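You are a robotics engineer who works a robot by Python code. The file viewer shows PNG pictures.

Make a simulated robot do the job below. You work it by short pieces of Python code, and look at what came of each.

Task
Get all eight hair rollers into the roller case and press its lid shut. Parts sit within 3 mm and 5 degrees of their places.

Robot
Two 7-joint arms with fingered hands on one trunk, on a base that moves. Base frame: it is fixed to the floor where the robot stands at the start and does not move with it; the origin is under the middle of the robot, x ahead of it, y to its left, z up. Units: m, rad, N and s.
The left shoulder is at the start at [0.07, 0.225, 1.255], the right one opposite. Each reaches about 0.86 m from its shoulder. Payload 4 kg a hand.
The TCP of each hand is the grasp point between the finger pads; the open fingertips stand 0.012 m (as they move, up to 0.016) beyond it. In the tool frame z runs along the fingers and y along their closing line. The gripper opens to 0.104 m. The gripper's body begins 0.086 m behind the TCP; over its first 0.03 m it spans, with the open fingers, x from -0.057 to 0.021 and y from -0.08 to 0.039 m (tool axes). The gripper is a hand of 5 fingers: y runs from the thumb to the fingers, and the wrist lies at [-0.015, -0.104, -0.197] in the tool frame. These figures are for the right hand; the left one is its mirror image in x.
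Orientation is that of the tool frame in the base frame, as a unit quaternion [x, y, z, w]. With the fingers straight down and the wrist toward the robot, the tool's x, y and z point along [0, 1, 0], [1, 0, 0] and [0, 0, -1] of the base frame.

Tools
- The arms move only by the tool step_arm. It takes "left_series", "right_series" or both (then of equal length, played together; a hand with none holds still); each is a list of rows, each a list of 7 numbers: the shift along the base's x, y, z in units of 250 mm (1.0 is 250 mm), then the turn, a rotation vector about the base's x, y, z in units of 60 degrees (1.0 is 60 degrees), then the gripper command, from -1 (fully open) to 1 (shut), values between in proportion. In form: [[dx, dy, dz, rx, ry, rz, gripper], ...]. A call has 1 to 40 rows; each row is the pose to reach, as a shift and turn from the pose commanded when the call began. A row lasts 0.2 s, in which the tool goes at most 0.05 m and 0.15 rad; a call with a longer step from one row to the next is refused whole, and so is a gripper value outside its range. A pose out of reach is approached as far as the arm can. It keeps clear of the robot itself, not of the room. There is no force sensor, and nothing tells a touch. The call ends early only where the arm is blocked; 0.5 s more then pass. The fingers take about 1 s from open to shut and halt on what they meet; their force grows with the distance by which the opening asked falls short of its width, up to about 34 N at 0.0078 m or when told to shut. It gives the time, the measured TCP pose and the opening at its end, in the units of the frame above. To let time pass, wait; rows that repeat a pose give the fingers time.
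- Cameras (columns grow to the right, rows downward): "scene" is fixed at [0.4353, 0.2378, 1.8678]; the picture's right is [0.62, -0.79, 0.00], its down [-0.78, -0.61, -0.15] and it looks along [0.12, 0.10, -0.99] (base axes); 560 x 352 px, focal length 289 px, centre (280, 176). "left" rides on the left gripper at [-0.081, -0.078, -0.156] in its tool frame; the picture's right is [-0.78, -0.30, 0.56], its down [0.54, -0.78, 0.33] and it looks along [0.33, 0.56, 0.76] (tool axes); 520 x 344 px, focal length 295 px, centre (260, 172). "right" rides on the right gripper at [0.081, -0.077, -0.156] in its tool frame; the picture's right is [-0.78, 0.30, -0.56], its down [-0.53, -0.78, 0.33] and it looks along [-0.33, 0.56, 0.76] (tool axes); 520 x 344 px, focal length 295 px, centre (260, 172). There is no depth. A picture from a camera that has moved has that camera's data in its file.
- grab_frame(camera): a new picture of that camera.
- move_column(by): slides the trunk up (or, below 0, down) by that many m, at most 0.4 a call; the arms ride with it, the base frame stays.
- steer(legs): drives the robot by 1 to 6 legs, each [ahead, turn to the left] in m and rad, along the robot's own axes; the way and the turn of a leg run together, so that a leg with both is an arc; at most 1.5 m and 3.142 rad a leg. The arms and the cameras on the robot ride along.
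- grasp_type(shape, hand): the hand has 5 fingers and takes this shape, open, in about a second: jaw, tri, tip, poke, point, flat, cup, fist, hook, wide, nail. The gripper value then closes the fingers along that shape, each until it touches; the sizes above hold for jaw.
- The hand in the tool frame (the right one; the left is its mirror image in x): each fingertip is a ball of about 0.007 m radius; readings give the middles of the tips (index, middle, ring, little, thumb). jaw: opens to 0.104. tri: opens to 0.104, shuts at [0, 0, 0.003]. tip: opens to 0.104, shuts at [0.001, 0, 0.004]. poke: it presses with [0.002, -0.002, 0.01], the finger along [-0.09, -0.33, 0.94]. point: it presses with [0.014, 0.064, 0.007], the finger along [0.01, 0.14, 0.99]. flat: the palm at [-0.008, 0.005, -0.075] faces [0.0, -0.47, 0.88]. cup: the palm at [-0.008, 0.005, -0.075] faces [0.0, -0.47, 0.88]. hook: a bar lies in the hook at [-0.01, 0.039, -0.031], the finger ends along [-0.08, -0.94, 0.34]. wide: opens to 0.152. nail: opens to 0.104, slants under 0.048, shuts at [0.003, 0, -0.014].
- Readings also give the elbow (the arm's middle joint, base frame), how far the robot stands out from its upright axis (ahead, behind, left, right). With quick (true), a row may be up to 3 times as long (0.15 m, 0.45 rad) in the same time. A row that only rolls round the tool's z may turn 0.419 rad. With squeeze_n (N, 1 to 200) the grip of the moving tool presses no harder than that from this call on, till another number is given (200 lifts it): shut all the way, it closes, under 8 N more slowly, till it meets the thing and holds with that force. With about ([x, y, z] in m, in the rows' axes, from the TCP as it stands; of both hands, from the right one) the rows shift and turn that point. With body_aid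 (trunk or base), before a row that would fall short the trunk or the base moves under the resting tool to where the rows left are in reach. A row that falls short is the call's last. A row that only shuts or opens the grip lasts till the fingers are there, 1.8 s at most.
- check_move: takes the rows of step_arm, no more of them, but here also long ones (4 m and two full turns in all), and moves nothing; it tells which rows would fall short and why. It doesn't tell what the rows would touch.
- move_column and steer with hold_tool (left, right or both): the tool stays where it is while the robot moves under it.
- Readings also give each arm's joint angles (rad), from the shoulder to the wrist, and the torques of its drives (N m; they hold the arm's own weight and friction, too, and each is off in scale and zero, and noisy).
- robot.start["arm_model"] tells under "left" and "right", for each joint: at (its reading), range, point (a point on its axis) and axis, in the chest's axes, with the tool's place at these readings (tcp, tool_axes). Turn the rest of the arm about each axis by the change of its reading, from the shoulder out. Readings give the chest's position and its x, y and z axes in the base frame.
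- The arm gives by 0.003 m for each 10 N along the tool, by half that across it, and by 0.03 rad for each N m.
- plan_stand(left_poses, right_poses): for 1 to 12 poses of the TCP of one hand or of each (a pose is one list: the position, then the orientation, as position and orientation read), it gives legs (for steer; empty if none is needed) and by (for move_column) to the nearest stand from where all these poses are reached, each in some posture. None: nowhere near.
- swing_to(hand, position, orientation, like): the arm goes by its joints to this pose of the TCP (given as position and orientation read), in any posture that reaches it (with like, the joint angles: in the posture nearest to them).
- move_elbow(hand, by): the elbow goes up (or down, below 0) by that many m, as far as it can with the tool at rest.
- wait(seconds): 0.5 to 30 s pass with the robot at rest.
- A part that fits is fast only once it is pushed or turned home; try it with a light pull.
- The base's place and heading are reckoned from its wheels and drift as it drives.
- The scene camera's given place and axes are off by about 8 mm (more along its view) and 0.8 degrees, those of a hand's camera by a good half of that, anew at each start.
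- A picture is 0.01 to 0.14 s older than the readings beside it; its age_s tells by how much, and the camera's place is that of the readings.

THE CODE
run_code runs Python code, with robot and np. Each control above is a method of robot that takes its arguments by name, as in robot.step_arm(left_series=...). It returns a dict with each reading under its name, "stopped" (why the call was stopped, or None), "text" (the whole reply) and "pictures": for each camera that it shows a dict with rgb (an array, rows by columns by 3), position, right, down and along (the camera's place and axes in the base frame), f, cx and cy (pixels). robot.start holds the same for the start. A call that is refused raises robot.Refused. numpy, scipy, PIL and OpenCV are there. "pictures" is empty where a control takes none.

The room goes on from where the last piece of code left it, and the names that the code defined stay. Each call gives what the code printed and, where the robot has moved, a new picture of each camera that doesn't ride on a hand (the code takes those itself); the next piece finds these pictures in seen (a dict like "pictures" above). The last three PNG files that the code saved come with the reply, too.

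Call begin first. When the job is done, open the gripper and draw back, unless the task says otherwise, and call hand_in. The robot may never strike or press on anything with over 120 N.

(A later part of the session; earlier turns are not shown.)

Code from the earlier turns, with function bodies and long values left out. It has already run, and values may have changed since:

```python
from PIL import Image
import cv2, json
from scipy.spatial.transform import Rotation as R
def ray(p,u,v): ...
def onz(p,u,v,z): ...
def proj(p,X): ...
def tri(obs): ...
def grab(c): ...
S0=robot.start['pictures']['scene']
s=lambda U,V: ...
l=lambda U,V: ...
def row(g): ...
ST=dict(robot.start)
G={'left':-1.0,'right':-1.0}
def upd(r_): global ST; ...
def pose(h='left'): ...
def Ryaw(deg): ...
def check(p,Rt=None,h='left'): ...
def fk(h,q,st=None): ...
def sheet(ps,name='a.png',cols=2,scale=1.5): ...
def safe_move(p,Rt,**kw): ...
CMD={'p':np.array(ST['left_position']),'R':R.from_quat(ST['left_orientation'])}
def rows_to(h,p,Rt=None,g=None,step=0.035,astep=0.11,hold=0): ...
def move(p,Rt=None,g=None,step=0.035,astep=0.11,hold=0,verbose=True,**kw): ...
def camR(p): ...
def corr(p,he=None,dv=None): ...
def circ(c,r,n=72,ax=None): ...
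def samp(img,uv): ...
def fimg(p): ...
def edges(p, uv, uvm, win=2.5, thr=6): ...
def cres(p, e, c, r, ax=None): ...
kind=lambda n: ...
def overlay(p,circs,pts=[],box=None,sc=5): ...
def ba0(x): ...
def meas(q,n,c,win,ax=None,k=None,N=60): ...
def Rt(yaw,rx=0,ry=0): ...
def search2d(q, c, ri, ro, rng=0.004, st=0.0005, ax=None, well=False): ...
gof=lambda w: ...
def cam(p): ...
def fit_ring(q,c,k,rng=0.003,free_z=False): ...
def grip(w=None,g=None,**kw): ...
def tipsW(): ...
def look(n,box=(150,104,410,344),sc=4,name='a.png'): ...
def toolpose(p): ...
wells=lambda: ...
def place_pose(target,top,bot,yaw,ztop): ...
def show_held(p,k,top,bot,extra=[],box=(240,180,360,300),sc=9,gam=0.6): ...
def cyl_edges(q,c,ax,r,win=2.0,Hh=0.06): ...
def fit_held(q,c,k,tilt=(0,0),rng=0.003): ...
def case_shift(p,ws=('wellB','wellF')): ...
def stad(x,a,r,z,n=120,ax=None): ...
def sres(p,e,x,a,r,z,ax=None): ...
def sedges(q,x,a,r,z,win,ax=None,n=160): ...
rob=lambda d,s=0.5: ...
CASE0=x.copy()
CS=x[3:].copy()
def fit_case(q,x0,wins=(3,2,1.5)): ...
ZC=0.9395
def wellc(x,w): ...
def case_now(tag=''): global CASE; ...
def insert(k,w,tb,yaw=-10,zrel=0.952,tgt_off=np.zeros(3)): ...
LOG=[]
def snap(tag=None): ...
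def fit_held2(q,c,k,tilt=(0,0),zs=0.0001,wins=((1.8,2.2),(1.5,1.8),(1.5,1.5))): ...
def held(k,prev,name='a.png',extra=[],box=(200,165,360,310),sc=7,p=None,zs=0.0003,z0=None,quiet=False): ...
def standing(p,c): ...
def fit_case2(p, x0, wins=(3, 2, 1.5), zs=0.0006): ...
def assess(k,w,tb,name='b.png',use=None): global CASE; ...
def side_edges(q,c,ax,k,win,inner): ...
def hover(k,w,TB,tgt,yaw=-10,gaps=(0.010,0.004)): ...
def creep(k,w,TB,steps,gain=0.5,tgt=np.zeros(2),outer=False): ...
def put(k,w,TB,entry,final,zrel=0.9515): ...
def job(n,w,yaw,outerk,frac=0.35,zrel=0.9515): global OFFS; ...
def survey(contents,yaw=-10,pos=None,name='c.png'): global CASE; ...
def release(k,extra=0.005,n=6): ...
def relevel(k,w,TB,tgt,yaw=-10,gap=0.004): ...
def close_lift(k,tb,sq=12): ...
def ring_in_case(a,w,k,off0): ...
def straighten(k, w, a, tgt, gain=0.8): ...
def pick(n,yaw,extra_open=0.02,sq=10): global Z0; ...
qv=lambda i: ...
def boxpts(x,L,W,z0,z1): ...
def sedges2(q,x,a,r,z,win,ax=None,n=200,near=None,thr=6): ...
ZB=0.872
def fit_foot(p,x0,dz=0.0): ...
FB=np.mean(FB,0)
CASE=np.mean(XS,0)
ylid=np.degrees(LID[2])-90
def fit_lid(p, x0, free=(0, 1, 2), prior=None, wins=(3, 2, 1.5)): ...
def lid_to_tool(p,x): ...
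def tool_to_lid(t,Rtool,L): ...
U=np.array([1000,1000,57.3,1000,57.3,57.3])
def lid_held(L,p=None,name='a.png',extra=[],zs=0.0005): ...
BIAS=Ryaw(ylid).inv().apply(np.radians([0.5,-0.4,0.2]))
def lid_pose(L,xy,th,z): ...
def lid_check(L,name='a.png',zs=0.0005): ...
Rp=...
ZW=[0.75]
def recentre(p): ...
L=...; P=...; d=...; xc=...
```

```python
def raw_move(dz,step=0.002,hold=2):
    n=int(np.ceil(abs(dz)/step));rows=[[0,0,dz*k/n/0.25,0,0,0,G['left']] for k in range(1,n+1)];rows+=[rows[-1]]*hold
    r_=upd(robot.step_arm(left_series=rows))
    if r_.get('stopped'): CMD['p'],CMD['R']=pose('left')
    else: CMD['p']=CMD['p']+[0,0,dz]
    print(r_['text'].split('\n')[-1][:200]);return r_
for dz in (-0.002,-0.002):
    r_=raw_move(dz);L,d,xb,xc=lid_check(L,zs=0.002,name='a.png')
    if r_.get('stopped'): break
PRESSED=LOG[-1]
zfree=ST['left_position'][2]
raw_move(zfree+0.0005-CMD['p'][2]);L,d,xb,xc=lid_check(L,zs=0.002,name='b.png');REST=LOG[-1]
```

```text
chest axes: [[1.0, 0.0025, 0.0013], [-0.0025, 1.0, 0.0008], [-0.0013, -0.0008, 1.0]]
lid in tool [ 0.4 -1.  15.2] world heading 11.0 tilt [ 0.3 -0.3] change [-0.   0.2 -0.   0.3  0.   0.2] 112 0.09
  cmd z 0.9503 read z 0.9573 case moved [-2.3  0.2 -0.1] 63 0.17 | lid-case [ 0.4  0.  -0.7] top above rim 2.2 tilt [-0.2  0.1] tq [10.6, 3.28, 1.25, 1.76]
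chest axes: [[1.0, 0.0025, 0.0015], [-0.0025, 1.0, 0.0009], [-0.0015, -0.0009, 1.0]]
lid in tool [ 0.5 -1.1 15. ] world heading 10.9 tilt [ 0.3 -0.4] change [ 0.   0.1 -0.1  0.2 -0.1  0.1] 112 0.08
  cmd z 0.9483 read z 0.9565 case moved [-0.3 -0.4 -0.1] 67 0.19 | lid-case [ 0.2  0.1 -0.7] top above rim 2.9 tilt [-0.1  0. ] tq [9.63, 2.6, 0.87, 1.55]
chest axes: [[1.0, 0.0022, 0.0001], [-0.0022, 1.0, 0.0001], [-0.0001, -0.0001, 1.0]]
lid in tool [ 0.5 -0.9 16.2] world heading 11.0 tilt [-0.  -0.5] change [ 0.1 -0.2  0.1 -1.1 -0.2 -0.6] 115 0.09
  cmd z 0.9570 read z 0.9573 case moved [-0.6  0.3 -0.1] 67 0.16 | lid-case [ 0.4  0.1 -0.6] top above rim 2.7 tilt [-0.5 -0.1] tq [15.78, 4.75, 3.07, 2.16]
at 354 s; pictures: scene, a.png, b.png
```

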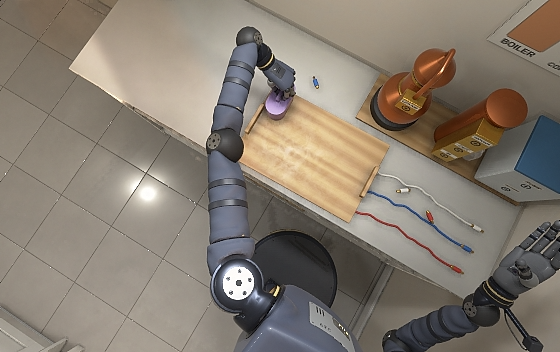

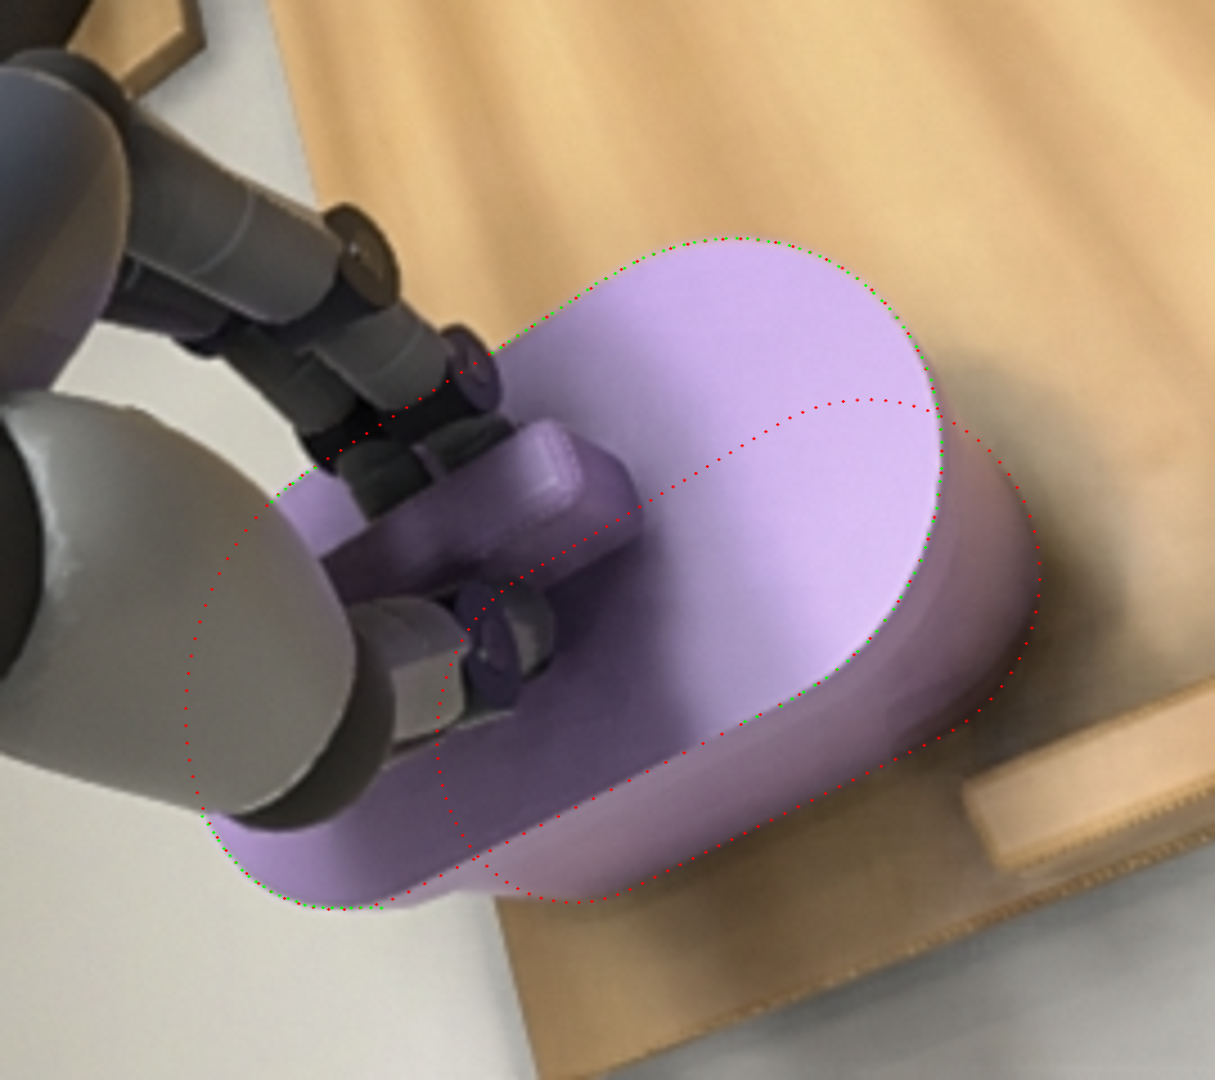

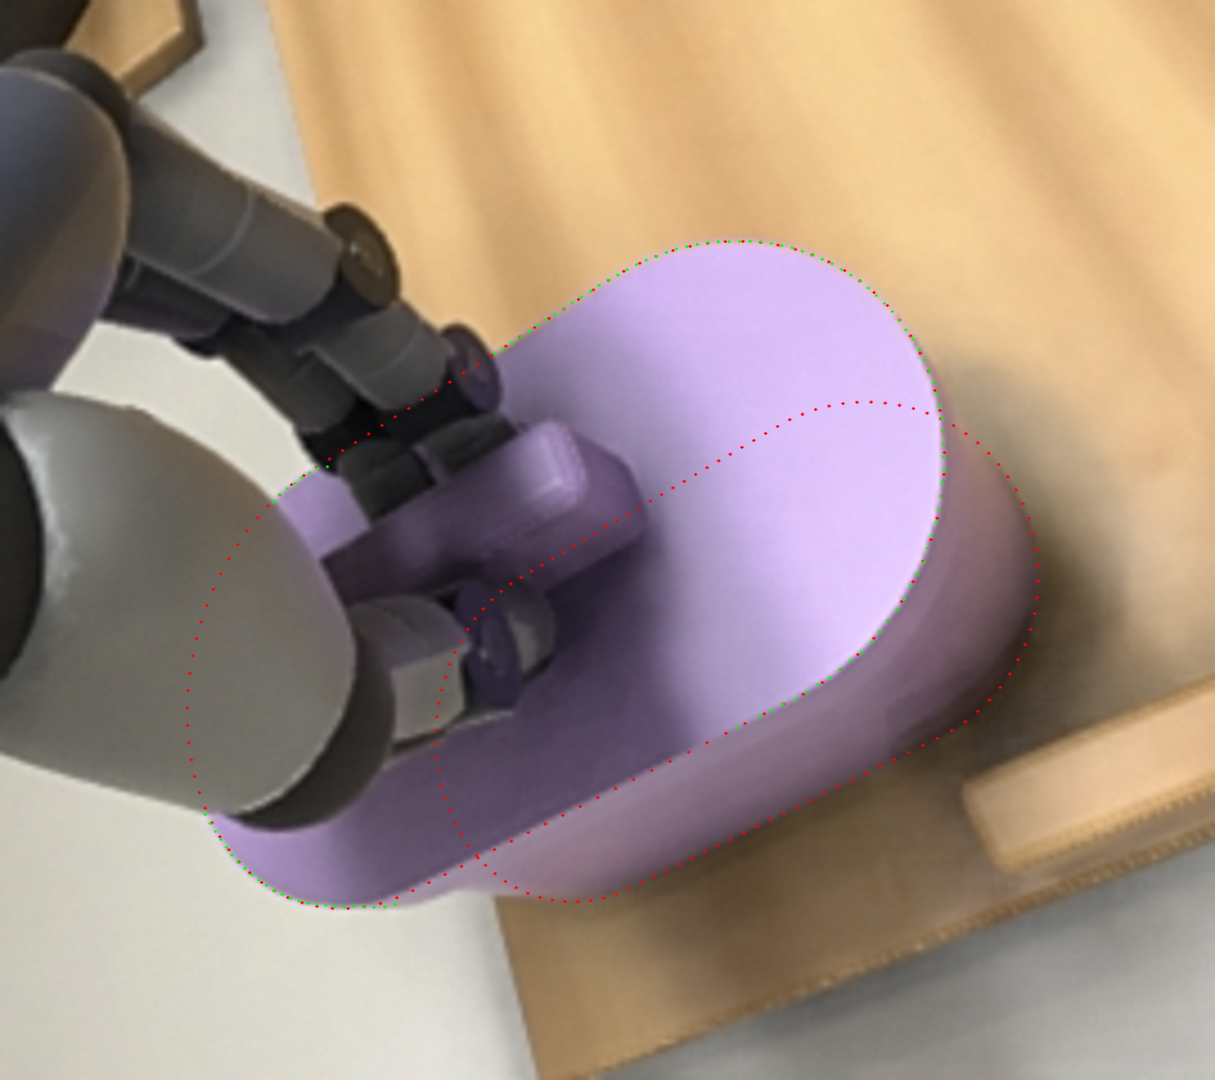

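```python
raw_move(0.0065,step=0.0012)
L,d,xb,xc=lid_check(L,zs=0.002,name=None);UP=LOG[-1]
ims=[]
for p in (REST,UP):
    im=np.array(Image.fromarray(p['rgb']).crop((250,160,420,320)).resize((850,800),Image.BICUBIC))
    xf,e,md=fit_foot(REST,CASE+FB,-0.0005)
    for u in (e-[250,160])*5: cv2.circle(im,(int(u[0]),int(u[1])),1,(0,255,0),-1)
    ims.append(im)
sheet(ims,'a.png',2,1)
```

```text
chest axes: [[1.0, 0.0024, -0.0003], [-0.0024, 1.0, -0.0002], [0.0003, 0.0002, 1.0]]
lid in tool [ 0.5 -0.9 16.6] world heading 10.8 tilt [ 0.5 -0.3] change [-0.  -0.  -0.3 -0.4  0.4  0.1] 113 0.1
  cmd z 0.9635 read z 0.9621 case moved [-0.3  0.8 -0.2] 61 0.23 | lid-case [-0.  -0.3 -0.8] top above rim 6.7 tilt [0.1 0.2] tq [16.47, 5.33, 3.71, 2.53]
at 355 s; pictures: scene, a.png
```

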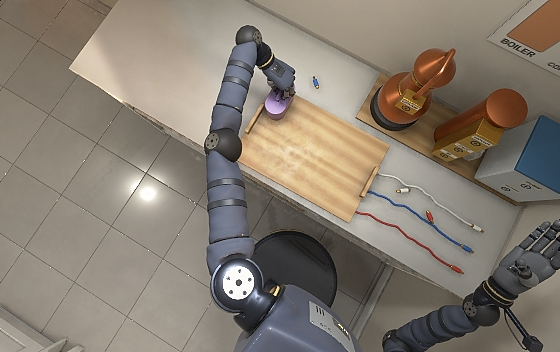

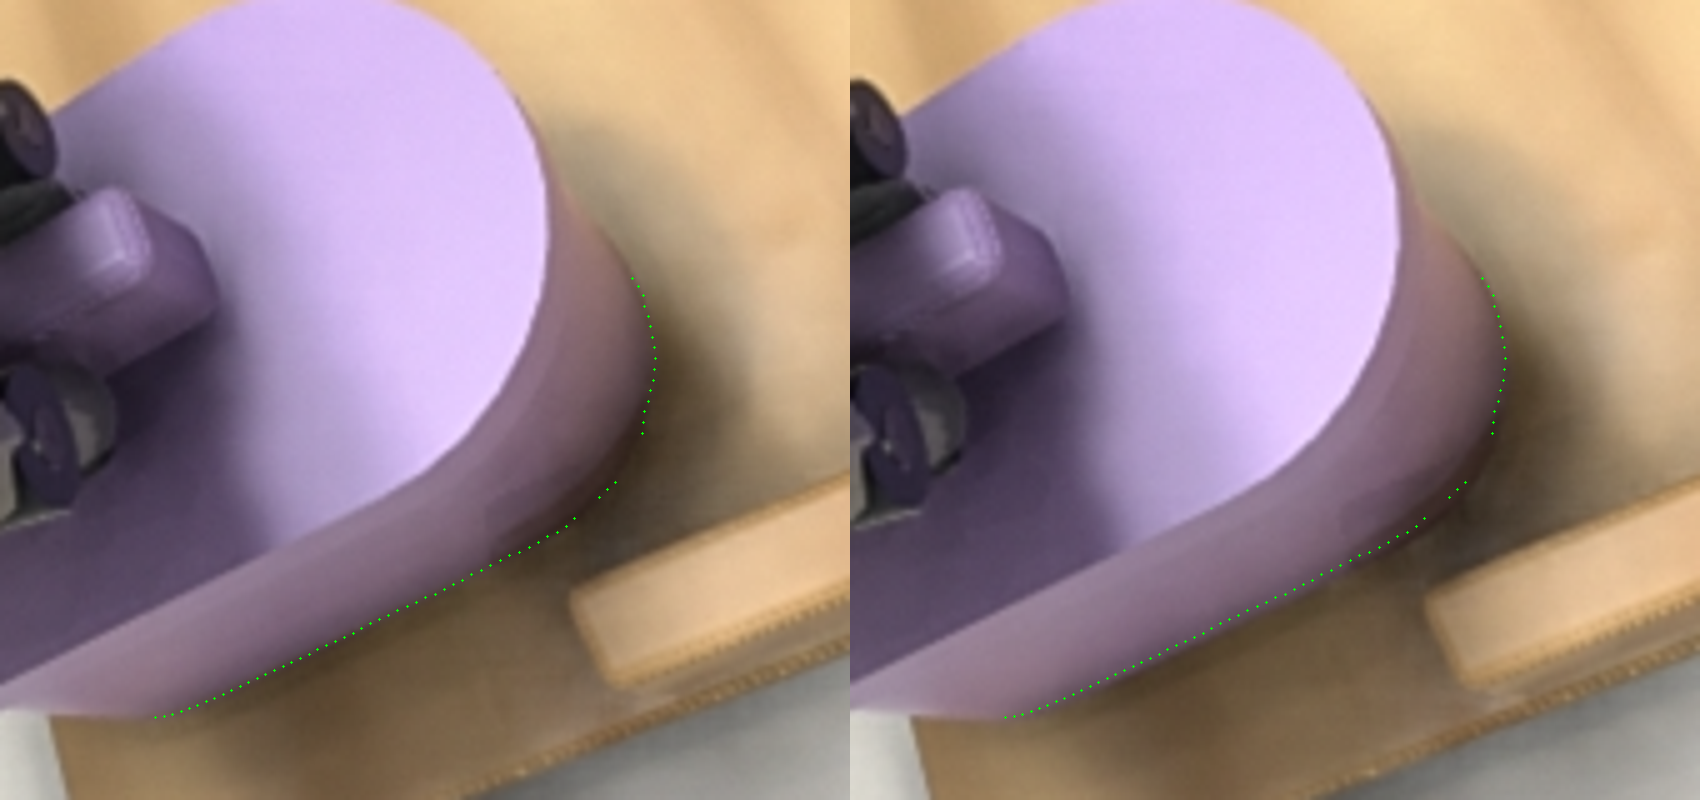

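```python
raw_move(0.958-CMD['p'][2],step=0.0015);L,d,xb,xc=lid_check(L,zs=0.002,name=None)
grip(g=1.0,squeeze_n=28);L,d,xb,xc=lid_check(L,zs=0.002,name=None)
for dz in (-0.005,-0.004,-0.003,-0.003):
    r_=raw_move(dz,hold=3);L,d,xb,xc=lid_check(L,zs=0.002,name='a.png')
    if r_.get('stopped') or np.linalg.norm(xb[4:])>0.03: break
print(ST['left_position'],ST['left_orientation'],ST['left_fingertips'])
```

```text
chest axes: [[1.0, 0.0024, -0.0001], [-0.0024, 1.0, -0.0001], [0.0001, 0.0001, 1.0]]
lid in tool [-0.1 -0.7 16.5] world heading 11.0 tilt [-0.  -0.5] change [-0.5 -0.3  0.3  0.1 -0.5 -0. ] 113 0.09
  cmd z 0.9580 read z 0.9589 case moved [-0.7  0.4 -0.2] 64 0.24 | lid-case [-0.1 -0.4 -0.5] top above rim 3.3 tilt [-0.5 -0. ] tq [15.99, 6.28, 3.58, 2.84]
open 0.006 tips [[-0.008, 0.0117, 0.0036], [0.0103, 0.009, 0.0033], [-0.0017, -0.0121, 0.0035]]
lid in tool [ 0.  -0.7 16.4] world heading 18.1 tilt [ 0.2 -0.5] change [ 0.1  0.   7.2  0.   0.3 -0.1] 113 0.09
  cmd z 0.9580 read z 0.9589 case moved [ 1.1 -0.2  0. ] 22 0.42 | lid-case [-1.8  0.3  6.4] top above rim 3.4 tilt [-0.2 -0. ] tq [16.11, 5.84, 3.64, 2.98]
chest axes: [[1.0, 0.0025, 0.0012], [-0.0025, 1.0, 0.0007], [-0.0012, -0.0007, 1.0]]
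lid in tool [ 2.  -0.3 16.1] world heading 12.8 tilt [ 0.1 -0.7] change [ 2.1 -0.  -5.3  0.3 -0.   0.1] 107 0.11
  cmd z 0.9530 read z 0.9577 case moved [-0.1 -0.3  0.2] 68 0.21 | lid-case [ 0.4 -0.5  0.9] top above rim 1.9 tilt [-0.3 -0.2] tq [14.28, 4.77, 2.16, 1.74]
chest axes: [[1.0, 0.0025, 0.0015], [-0.0025, 1.0, 0.0011], [-0.0015, -0.0011, 1.0]]
lid in tool [ 0.7 -0.6 15.3] world heading 13.5 tilt [ 0.3 -0.5] change [-1.3  0.1  0.6  0.8  0.   0.4] 114 0.1
  cmd z 0.9490 read z 0.9558 case moved [0.5 0.6 0.3] 70 0.54 | lid-case [-0.8 -0.4  1.5] top above rim 2.6 tilt [-0.1 -0. ] tq [9.19, 3.88, 1.06, 1.49]
chest axes: [[1.0, 0.0024, 0.0018], [-0.0024, 1.0, 0.0014], [-0.0018, -0.0014, 1.0]]
lid in tool [ 1.  -0.5 15.1] world heading 13.6 tilt [ 0.3 -0.8] change [ 0.2 -0.  -0.1  0.2  0.   0. ] 113 0.09
  cmd z 0.9460 read z 0.9556 case moved [1.  1.1 0.2] 67 0.54 | lid-case [-0.7 -0.6  1.6] top above rim 2.2 tilt [-0.1 -0.3] tq [7.75, 3.1, 0.36, 0.97]
chest axes: [[1.0, 0.0024, 0.0021], [-0.0024, 1.0, 0.0019], [-0.0021, -0.0019, 1.0]]
lid in tool [-1.4 -1.2 14.3] world heading 10.8 tilt [ 0.3 -0.4] change [-2.4  0.2 -2.6  0.8  0.   0.3] 111 0.11
  cmd z 0.9430 read z 0.9566 case moved [-1.6 -0.1 -0.1] 66 0.15 | lid-case [ 0.1 -0.4 -0.8] top above rim 1.8 tilt [-0.2  0. ] tq [4.52, 3.24, -0.67, 0.09]
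[0.7475, 0.4985, 0.9566] [0.995, 0.094, -0.008, 0.011] [[-0.012, 0.0097, 0.0038], [0.0097, 0.0097, 0.0037], [0.0249, -0.0034, -0.0657], [0.0373, -0.0057, -0.0697], [-0.0017, -0.0134, 0.0022]]
at 363 s; pictures: scene, a.png
```

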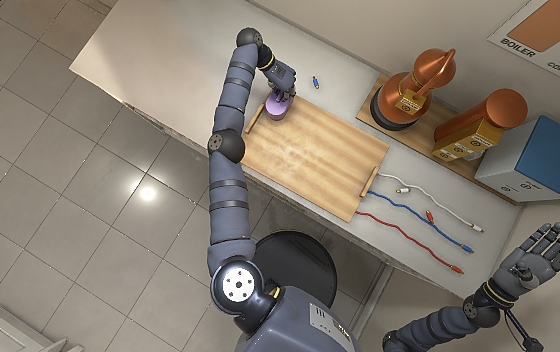

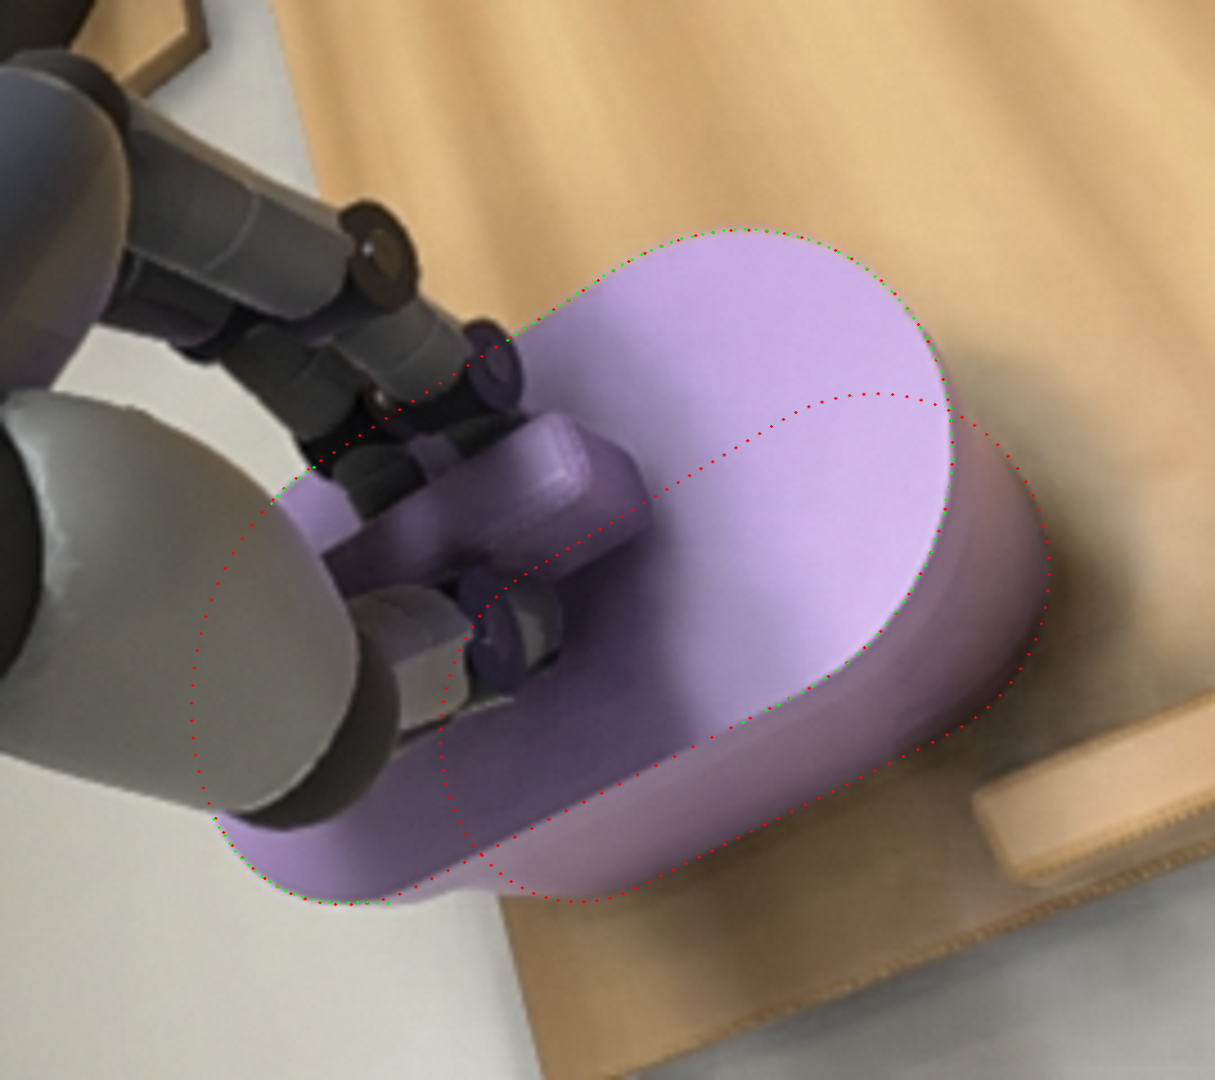

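```python
raw_move(0.007,step=0.002);L,d,xb,xc=lid_check(L,zs=0.002,name=None)
grip(g=1.0,squeeze_n=12);L,d,xb,xc=lid_check(L,zs=0.002,name=None)
raw_move(0.9565-CMD['p'][2],step=0.002);L,d,xb,xc=lid_check(L,zs=0.002,name=None);REST=LOG[-1]
raw_move(0.0065,step=0.0012);L,d,xb,xc=lid_check(L,zs=0.002,name=None);UP=LOG[-1]
def cmp():
    ims=[];xf,e,md=fit_foot(REST,CASE+FB,-0.0005)
    for p in (REST,UP):
        im=np.array(Image.fromarray(p['rgb']).crop((250,160,420,320)).resize((850,800),Image.BICUBIC))
        for u in (e-[250,160])*5: cv2.circle(im,(int(u[0]),int(u[1])),1,(0,255,0),-1)
        ims.append(im)
    sheet(ims,'a.png',2,1)
cmp()
```

```text
chest axes: [[1.0, 0.0023, 0.0009], [-0.0023, 1.0, 0.0012], [-0.0009, -0.0012, 1.0]]
lid in tool [-1.4 -1.  15.1] world heading 11.0 tilt [-0.  -0.6] change [-0.  -0.2  0.1 -0.8 -0.2 -0.4] 112 0.1
  cmd z 0.9500 read z 0.9573 case moved [-1.7 -0.7 -0.1] 67 0.1 | lid-case [ 0.3 -0.4 -0.7] top above rim 0.9 tilt [-0.4 -0.1] tq [9.95, 5.21, 1.17, 0.94]
open 0.0082 tips [[-0.0093, 0.011, 0.0041], [0.01, 0.0107, 0.0031], [-0.0016, -0.0128, 0.0035]]
lid in tool [-0.5 -0.7 14.7] world heading 10.9 tilt [ 0.2 -0.4] change [ 1.  -0.1  0.1  0.3  0.2  0. ] 110 0.09
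  cmd z 0.9500 read z 0.9558 case moved [-1.8 -0.9 -0.1] 64 0.17 | lid-case [ 0.2 -0.4 -0.8] top above rim 1.6 tilt [-0.2  0. ] tq [10.73, 5.13, 1.41, 1.3]
chest axes: [[1.0, 0.0023, -0.0001], [-0.0023, 1.0, 0.0003], [0.0001, -0.0003, 1.0]]
lid in tool [-0.5 -0.5 15.3] world heading 10.9 tilt [ 0.3 -0.4] change [ 0.  -0.2 -0.1 -0.6 -0.  -0.2] 107 0.09
  cmd z 0.9565 read z 0.9568 case moved [-1.   0.2 -0. ] 66 0.14 | lid-case [-0.1 -0.3 -0.8] top above rim 2.5 tilt [-0.1  0.1] tq [15.2, 6.49, 3.02, 1.76]
chest axes: [[1.0, 0.0024, -0.0006], [-0.0024, 1.0, -0.0004], [0.0005, 0.0004, 1.0]]
lid in tool [-0.4 -0.6 16. ] world heading 11.1 tilt [-0.6  0.1] change [ 0.   0.   0.3 -0.7 -0.8  0.4] 114 0.11
  cmd z 0.9630 read z 0.9614 case moved [-1.5 -1.3  0. ] 69 0.12 | lid-case [ 0.3  1.2 -0.6] top above rim 6.8 tilt [-1.   0.6] tq [18.29, 5.61, 4.04, 3.0]
at 369 s; pictures: scene, a.png
```

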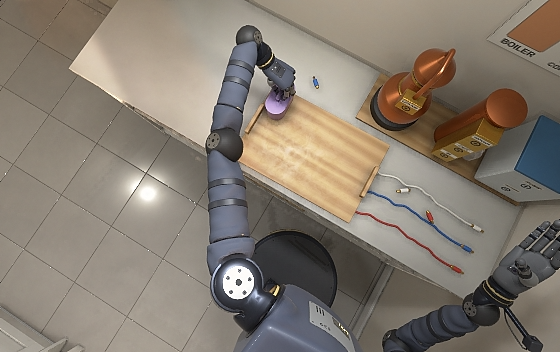

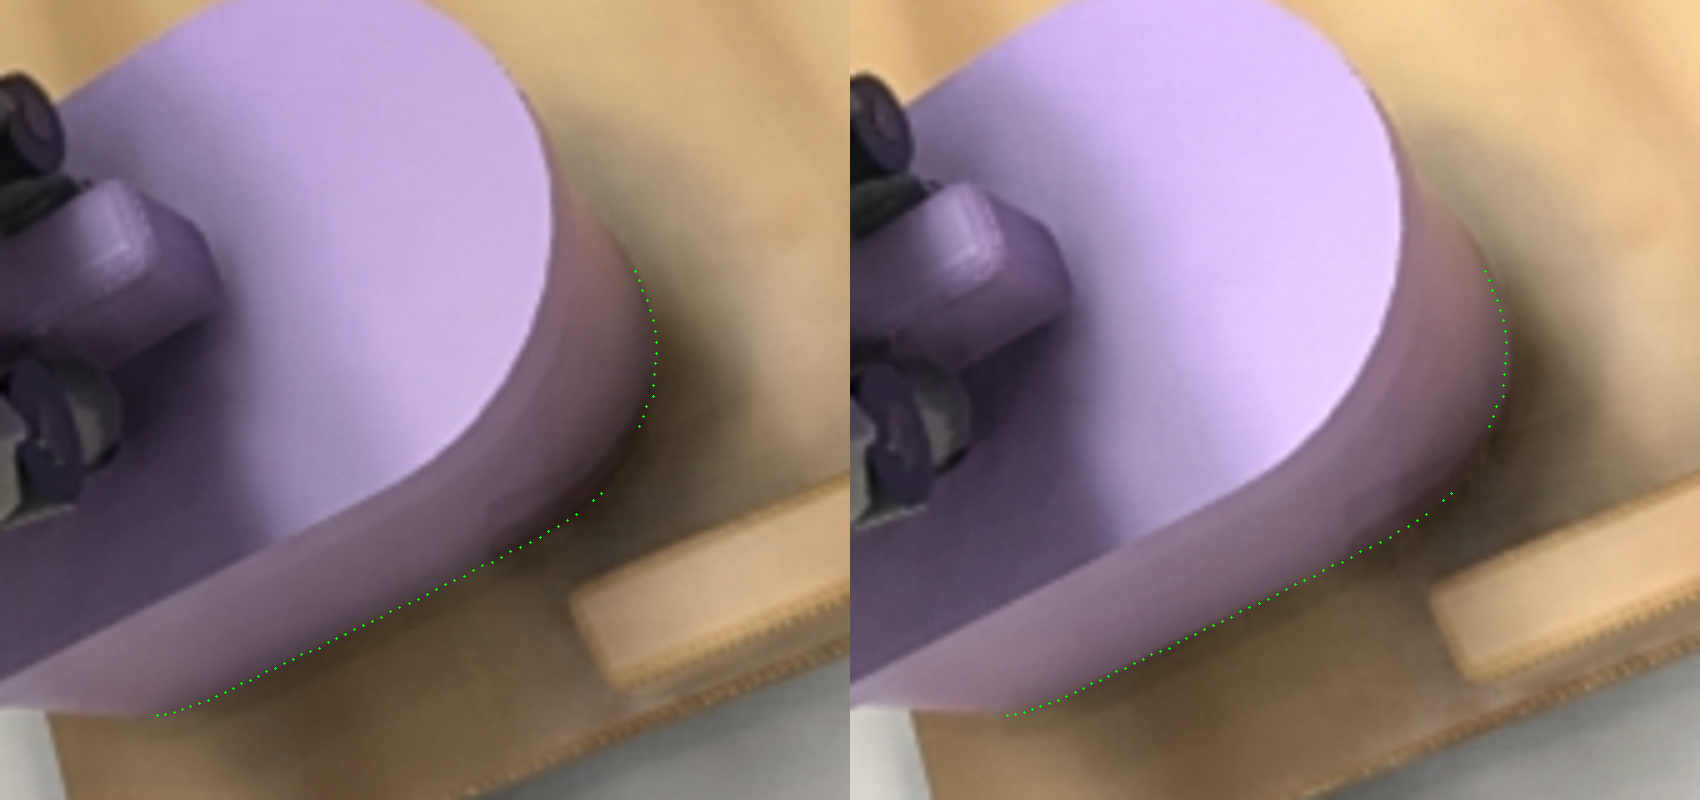

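```python
raw_move(0.006,step=0.0012);L,d,xb,xc=lid_check(L,zs=0.002,name=None);UP=LOG[-1];cmp()
```

```text
chest axes: [[1.0, 0.0024, -0.0005], [-0.0024, 1.0, -0.0004], [0.0005, 0.0004, 1.0]]
lid in tool [-0.4 -0.6 15.9] world heading 11.0 tilt [-0.3  0.1] change [ 0.   0.  -0.1  0.1  0.3  0.1] 113 0.1
  cmd z 0.9690 read z 0.9699 case moved [-0.2 -2.4  0.1] 73 0.12 | lid-case [-0.9  2.3 -0.8] top above rim 13.1 tilt [-0.8  0.6] tq [18.32, 5.49, 4.0, 2.78]
at 371 s; pictures: scene, a.png
```

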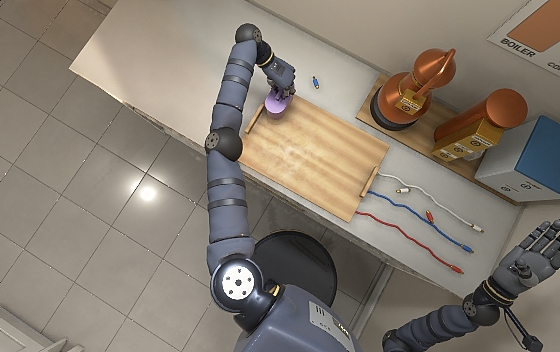

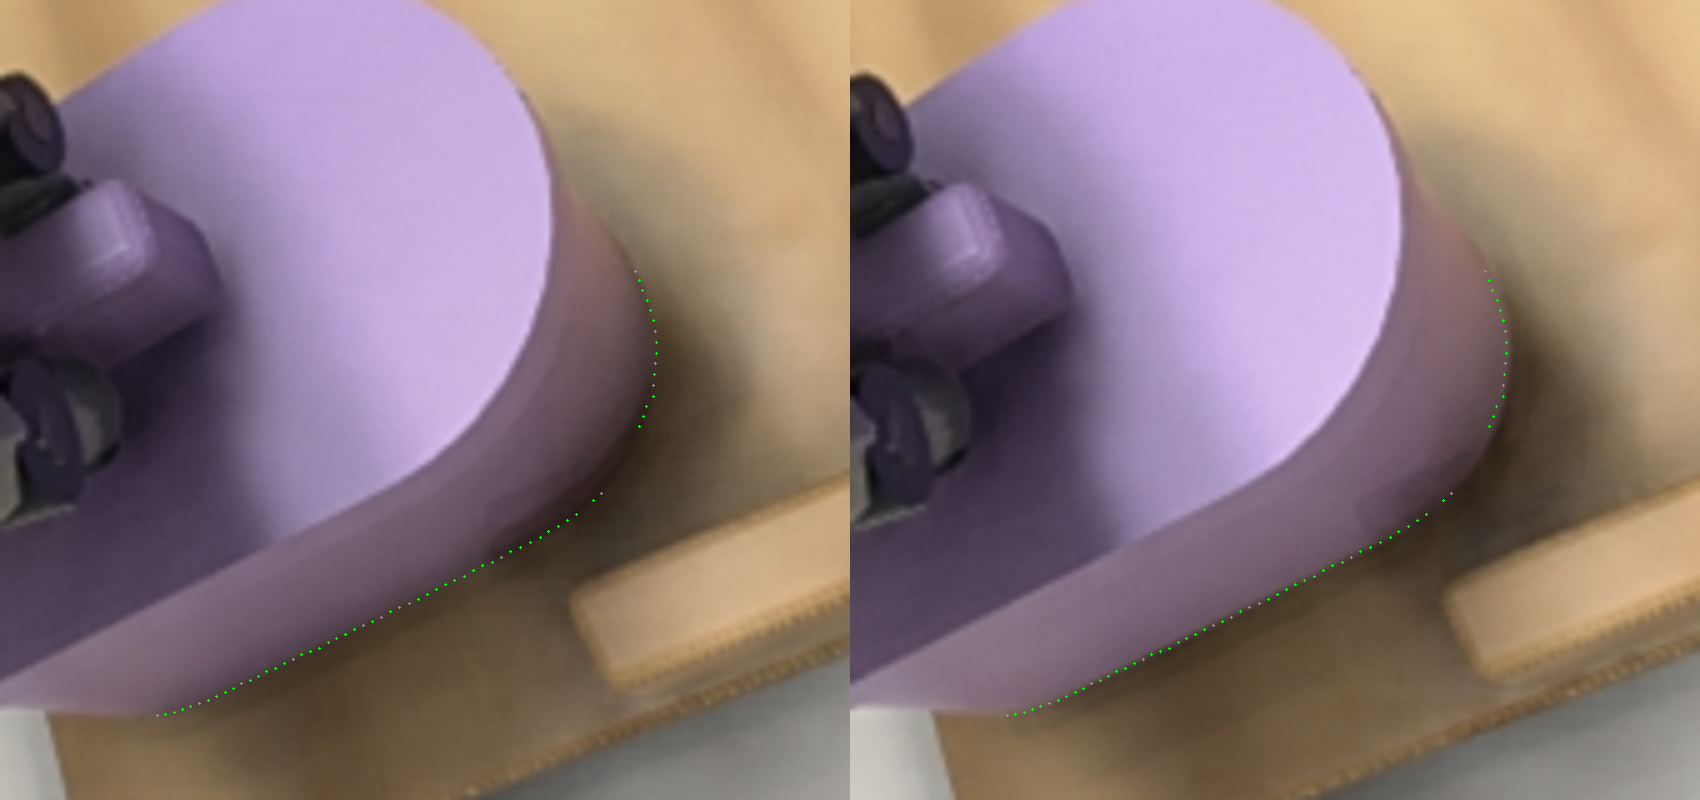

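```python
ZW[0]=0.0
dxy=CASE0[:2]-xb[:2];print(dxy)
Rn=R.from_rotvec(-np.r_[xb[4:],0]*0.7)*R.from_euler('z',(CASE0[2]-xb[2])*0.7)*CMD['R']
move(CMD['p']+np.r_[dxy,0],Rn,step=0.002,astep=0.01,hold=1)
CASE=np.r_[CASE0[:2],CASE0[2]+0.01]
L,d,xb,xc=lid_check(L,zs=0.002,name=None)
raw_move(0.9565-CMD['p'][2],step=0.0012);L,d,xb,xc=lid_check(L,zs=0.002,name='a.png')
```

```text
[-0.01735102 -0.00722137]
at [0.7294 0.4947 0.9694] err [0.5 1.1 0.4] ang [-0.05  0.32  0.08] open 0.0081 t 373.1
lid in tool [ 0.1 -0.6 15.9] world heading 9.8 tilt [ 0.7 -0.7] change [ 0.5  0.1 -0.2 -0.   0.7 -0.6] 112 0.12
  cmd z 0.9690 read z 0.9694 case moved [ 2.4 -1.   0.2] 73 0.15 | lid-case [-1.7  1.2 -0.3] top above rim 13.1 tilt [ 0.3 -0.2] tq [16.32, 8.07, 5.58, 2.66]
chest axes: [[1.0, 0.0024, -0.0001], [-0.0024, 1.0, -0.0002], [0.0001, 0.0002, 1.0]]
lid in tool [ 0.1 -0.6 16. ] world heading 10.1 tilt [-0.1 -0.8] change [ 0.  -0.   0.2 -0.1 -0.8 -0.2] 112 0.1
  cmd z 0.9565 read z 0.9584 case moved [0.7 0.4 0.1] 59 0.24 | lid-case [ 0.  -0.3  0.1] top above rim 2.1 tilt [-0.5 -0.4] tq [15.54, 7.68, 4.71, 2.44]
at 376 s; pictures: scene, a.png
```

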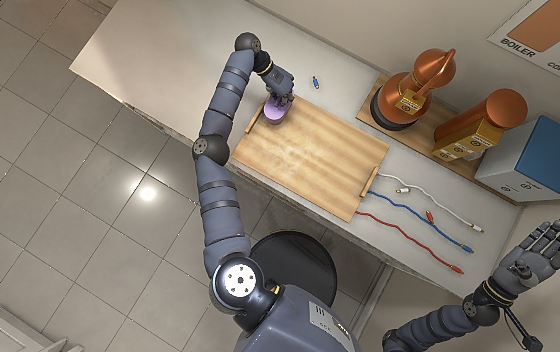

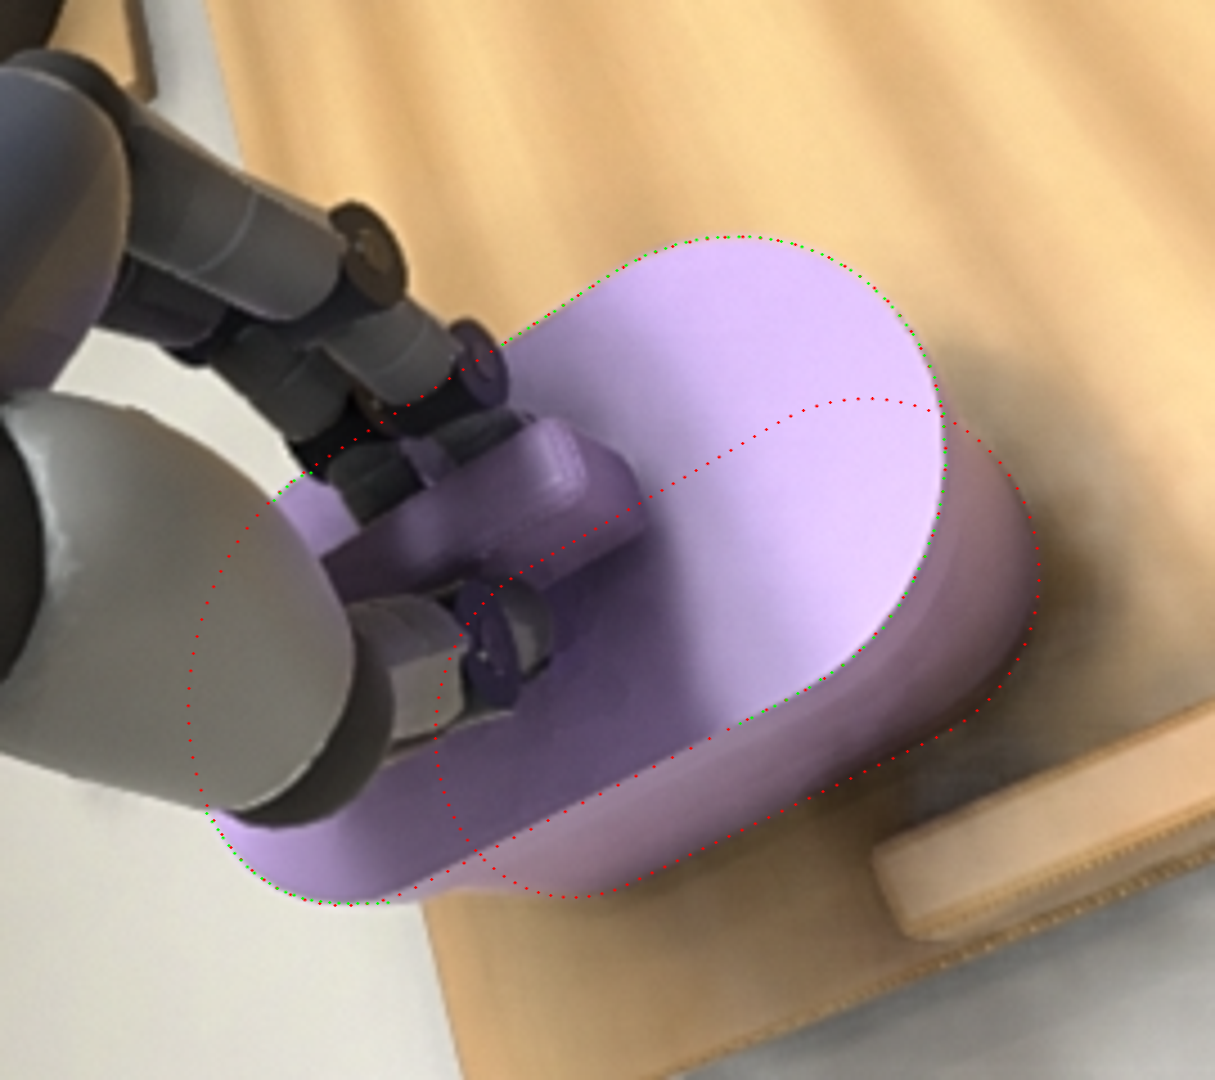

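```python
raw_move(0.001)
ws=np.linspace(0.008,0.024,8);upd(robot.step_arm(left_series=[row(gof(w)) for w in ws]));G['left']=gof(ws[-1]);print(ST['left_opening'])
move([*CMD['p'][:2],1.02],CMD['R'],step=0.012,verbose=False)
ZW[0]=0.75;ims=[]
for pos,Rr in [([0.70,0.53,1.02],Ryaw(-60)),([0.66,0.47,1.02],Ryaw(-5))]:
    safe_move(pos,Rr,g=gof(0.06),hold=1);p=snap()
    x,e,md=fit_lid(p,[*xb[:3],0.9417,0,0],free=range(6),prior=np.array([.003,.003,.05,.003,.04,.04]));xf,e2,md2=fit_foot(p,x[:3])
    print('lid',np.round(x*U,1),len(e),round(md,2),'| foot',np.round(xf*U[:3],1),len(e2),'| from start',np.round((xf-CASE0[:3])*U[:3],1))
    m=proj(cam(p),[x[0],x[1],0.92])[0].astype(int);ims.append(overlay(cam(p),[],box=(m[0]-90,m[1]-90,m[0]+90,m[1]+90),sc=4))
sheet(ims,'a.png',2,1)
safe_move([0.55,0.50,1.12],Ryaw(-20),g=-1.0,hold=1)
upd(robot.wait(seconds=1.0))
S1=grab('scene');sheet([np.array(Image.fromarray(s_['rgb']).crop((220,40,540,300))) for s_ in (S0,S1)],'b.png',2,2.6)
```

```text
chest axes: [[1.0, 0.0024, -0.0002], [-0.0024, 1.0, -0.0002], [0.0002, 0.0002, 1.0]]
0.0237
at [0.7    0.5303 1.0201] err [0.  0.3 0.1] ang [ 0.14 -0.08 -0.09] open 0.0578 t 381.6
lid [ 7.296e+02  4.938e+02  9.800e+00  9.413e+02  0.000e+00 -7.000e-01] 158 0.09 | foot [729.3 494.2   9.9] 72 | from start [1.4 0.4 0.8]
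at [0.6605 0.4699 1.0208] err [ 0.5 -0.1  0.8] ang [-0.08 -0.08  0.22] open 0.0578 t 383.8
lid [ 7.288e+02  4.946e+02  9.600e+00  9.419e+02 -4.000e-01  3.000e-01] 166 0.1 | foot [728.7 494.6   9.7] 84 | from start [0.7 0.8 0.6]
at [0.5513 0.5004 1.1187] err [ 1.3  0.4 -1.3] ang [-0.13  0.19  0.05] open 0.098 t 385.4
at 386 s; pictures: scene, a.png, b.png
```

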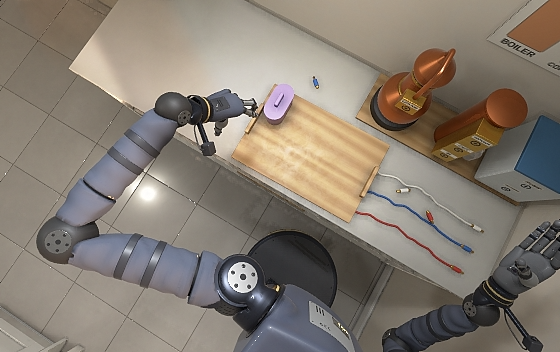

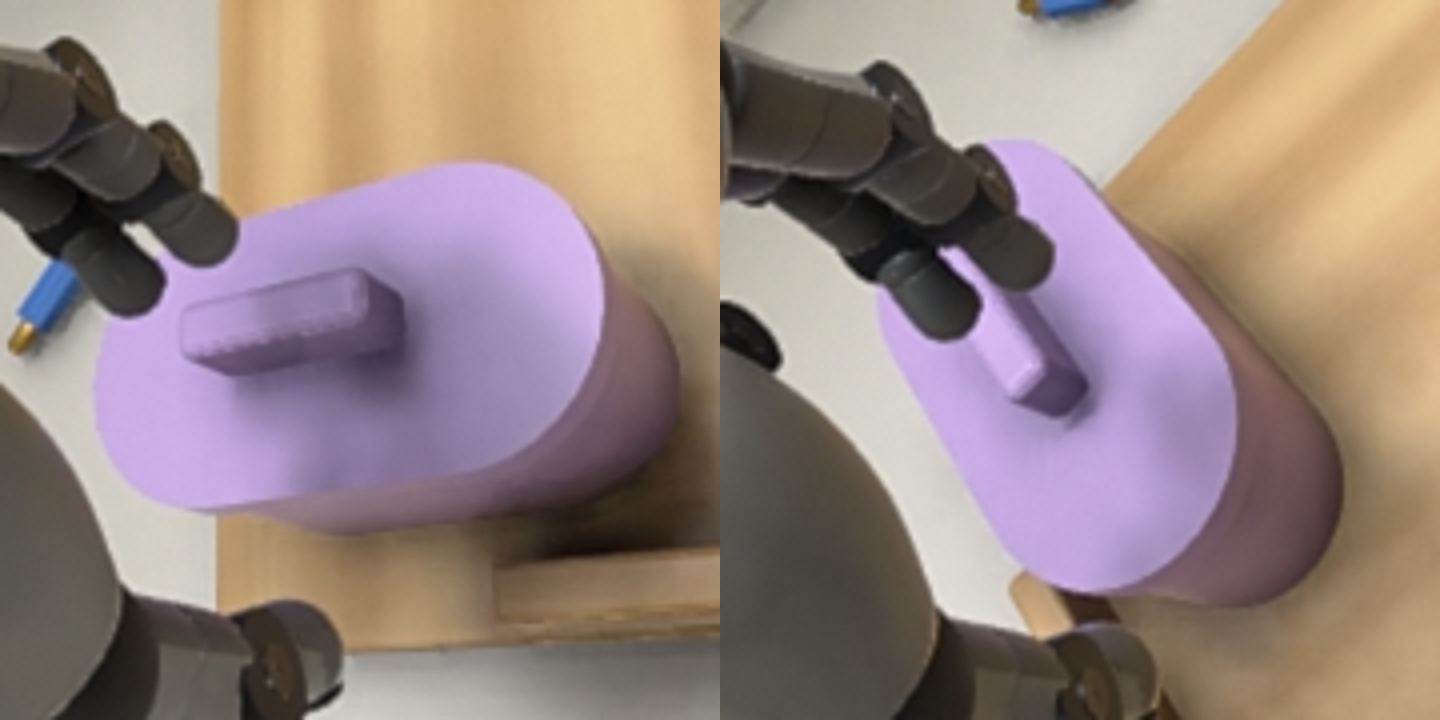

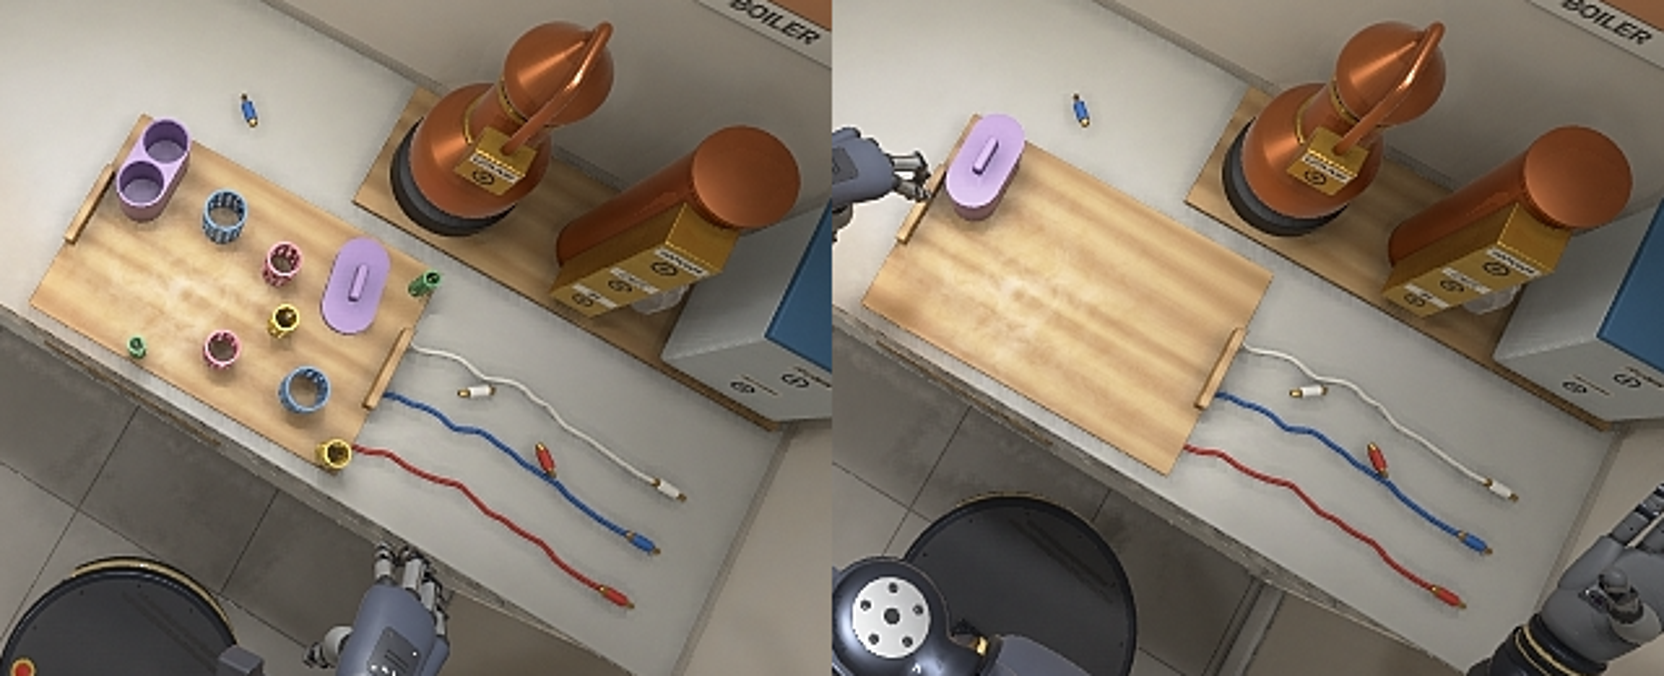

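Request:
hand_in()

```text
Handed in.
```

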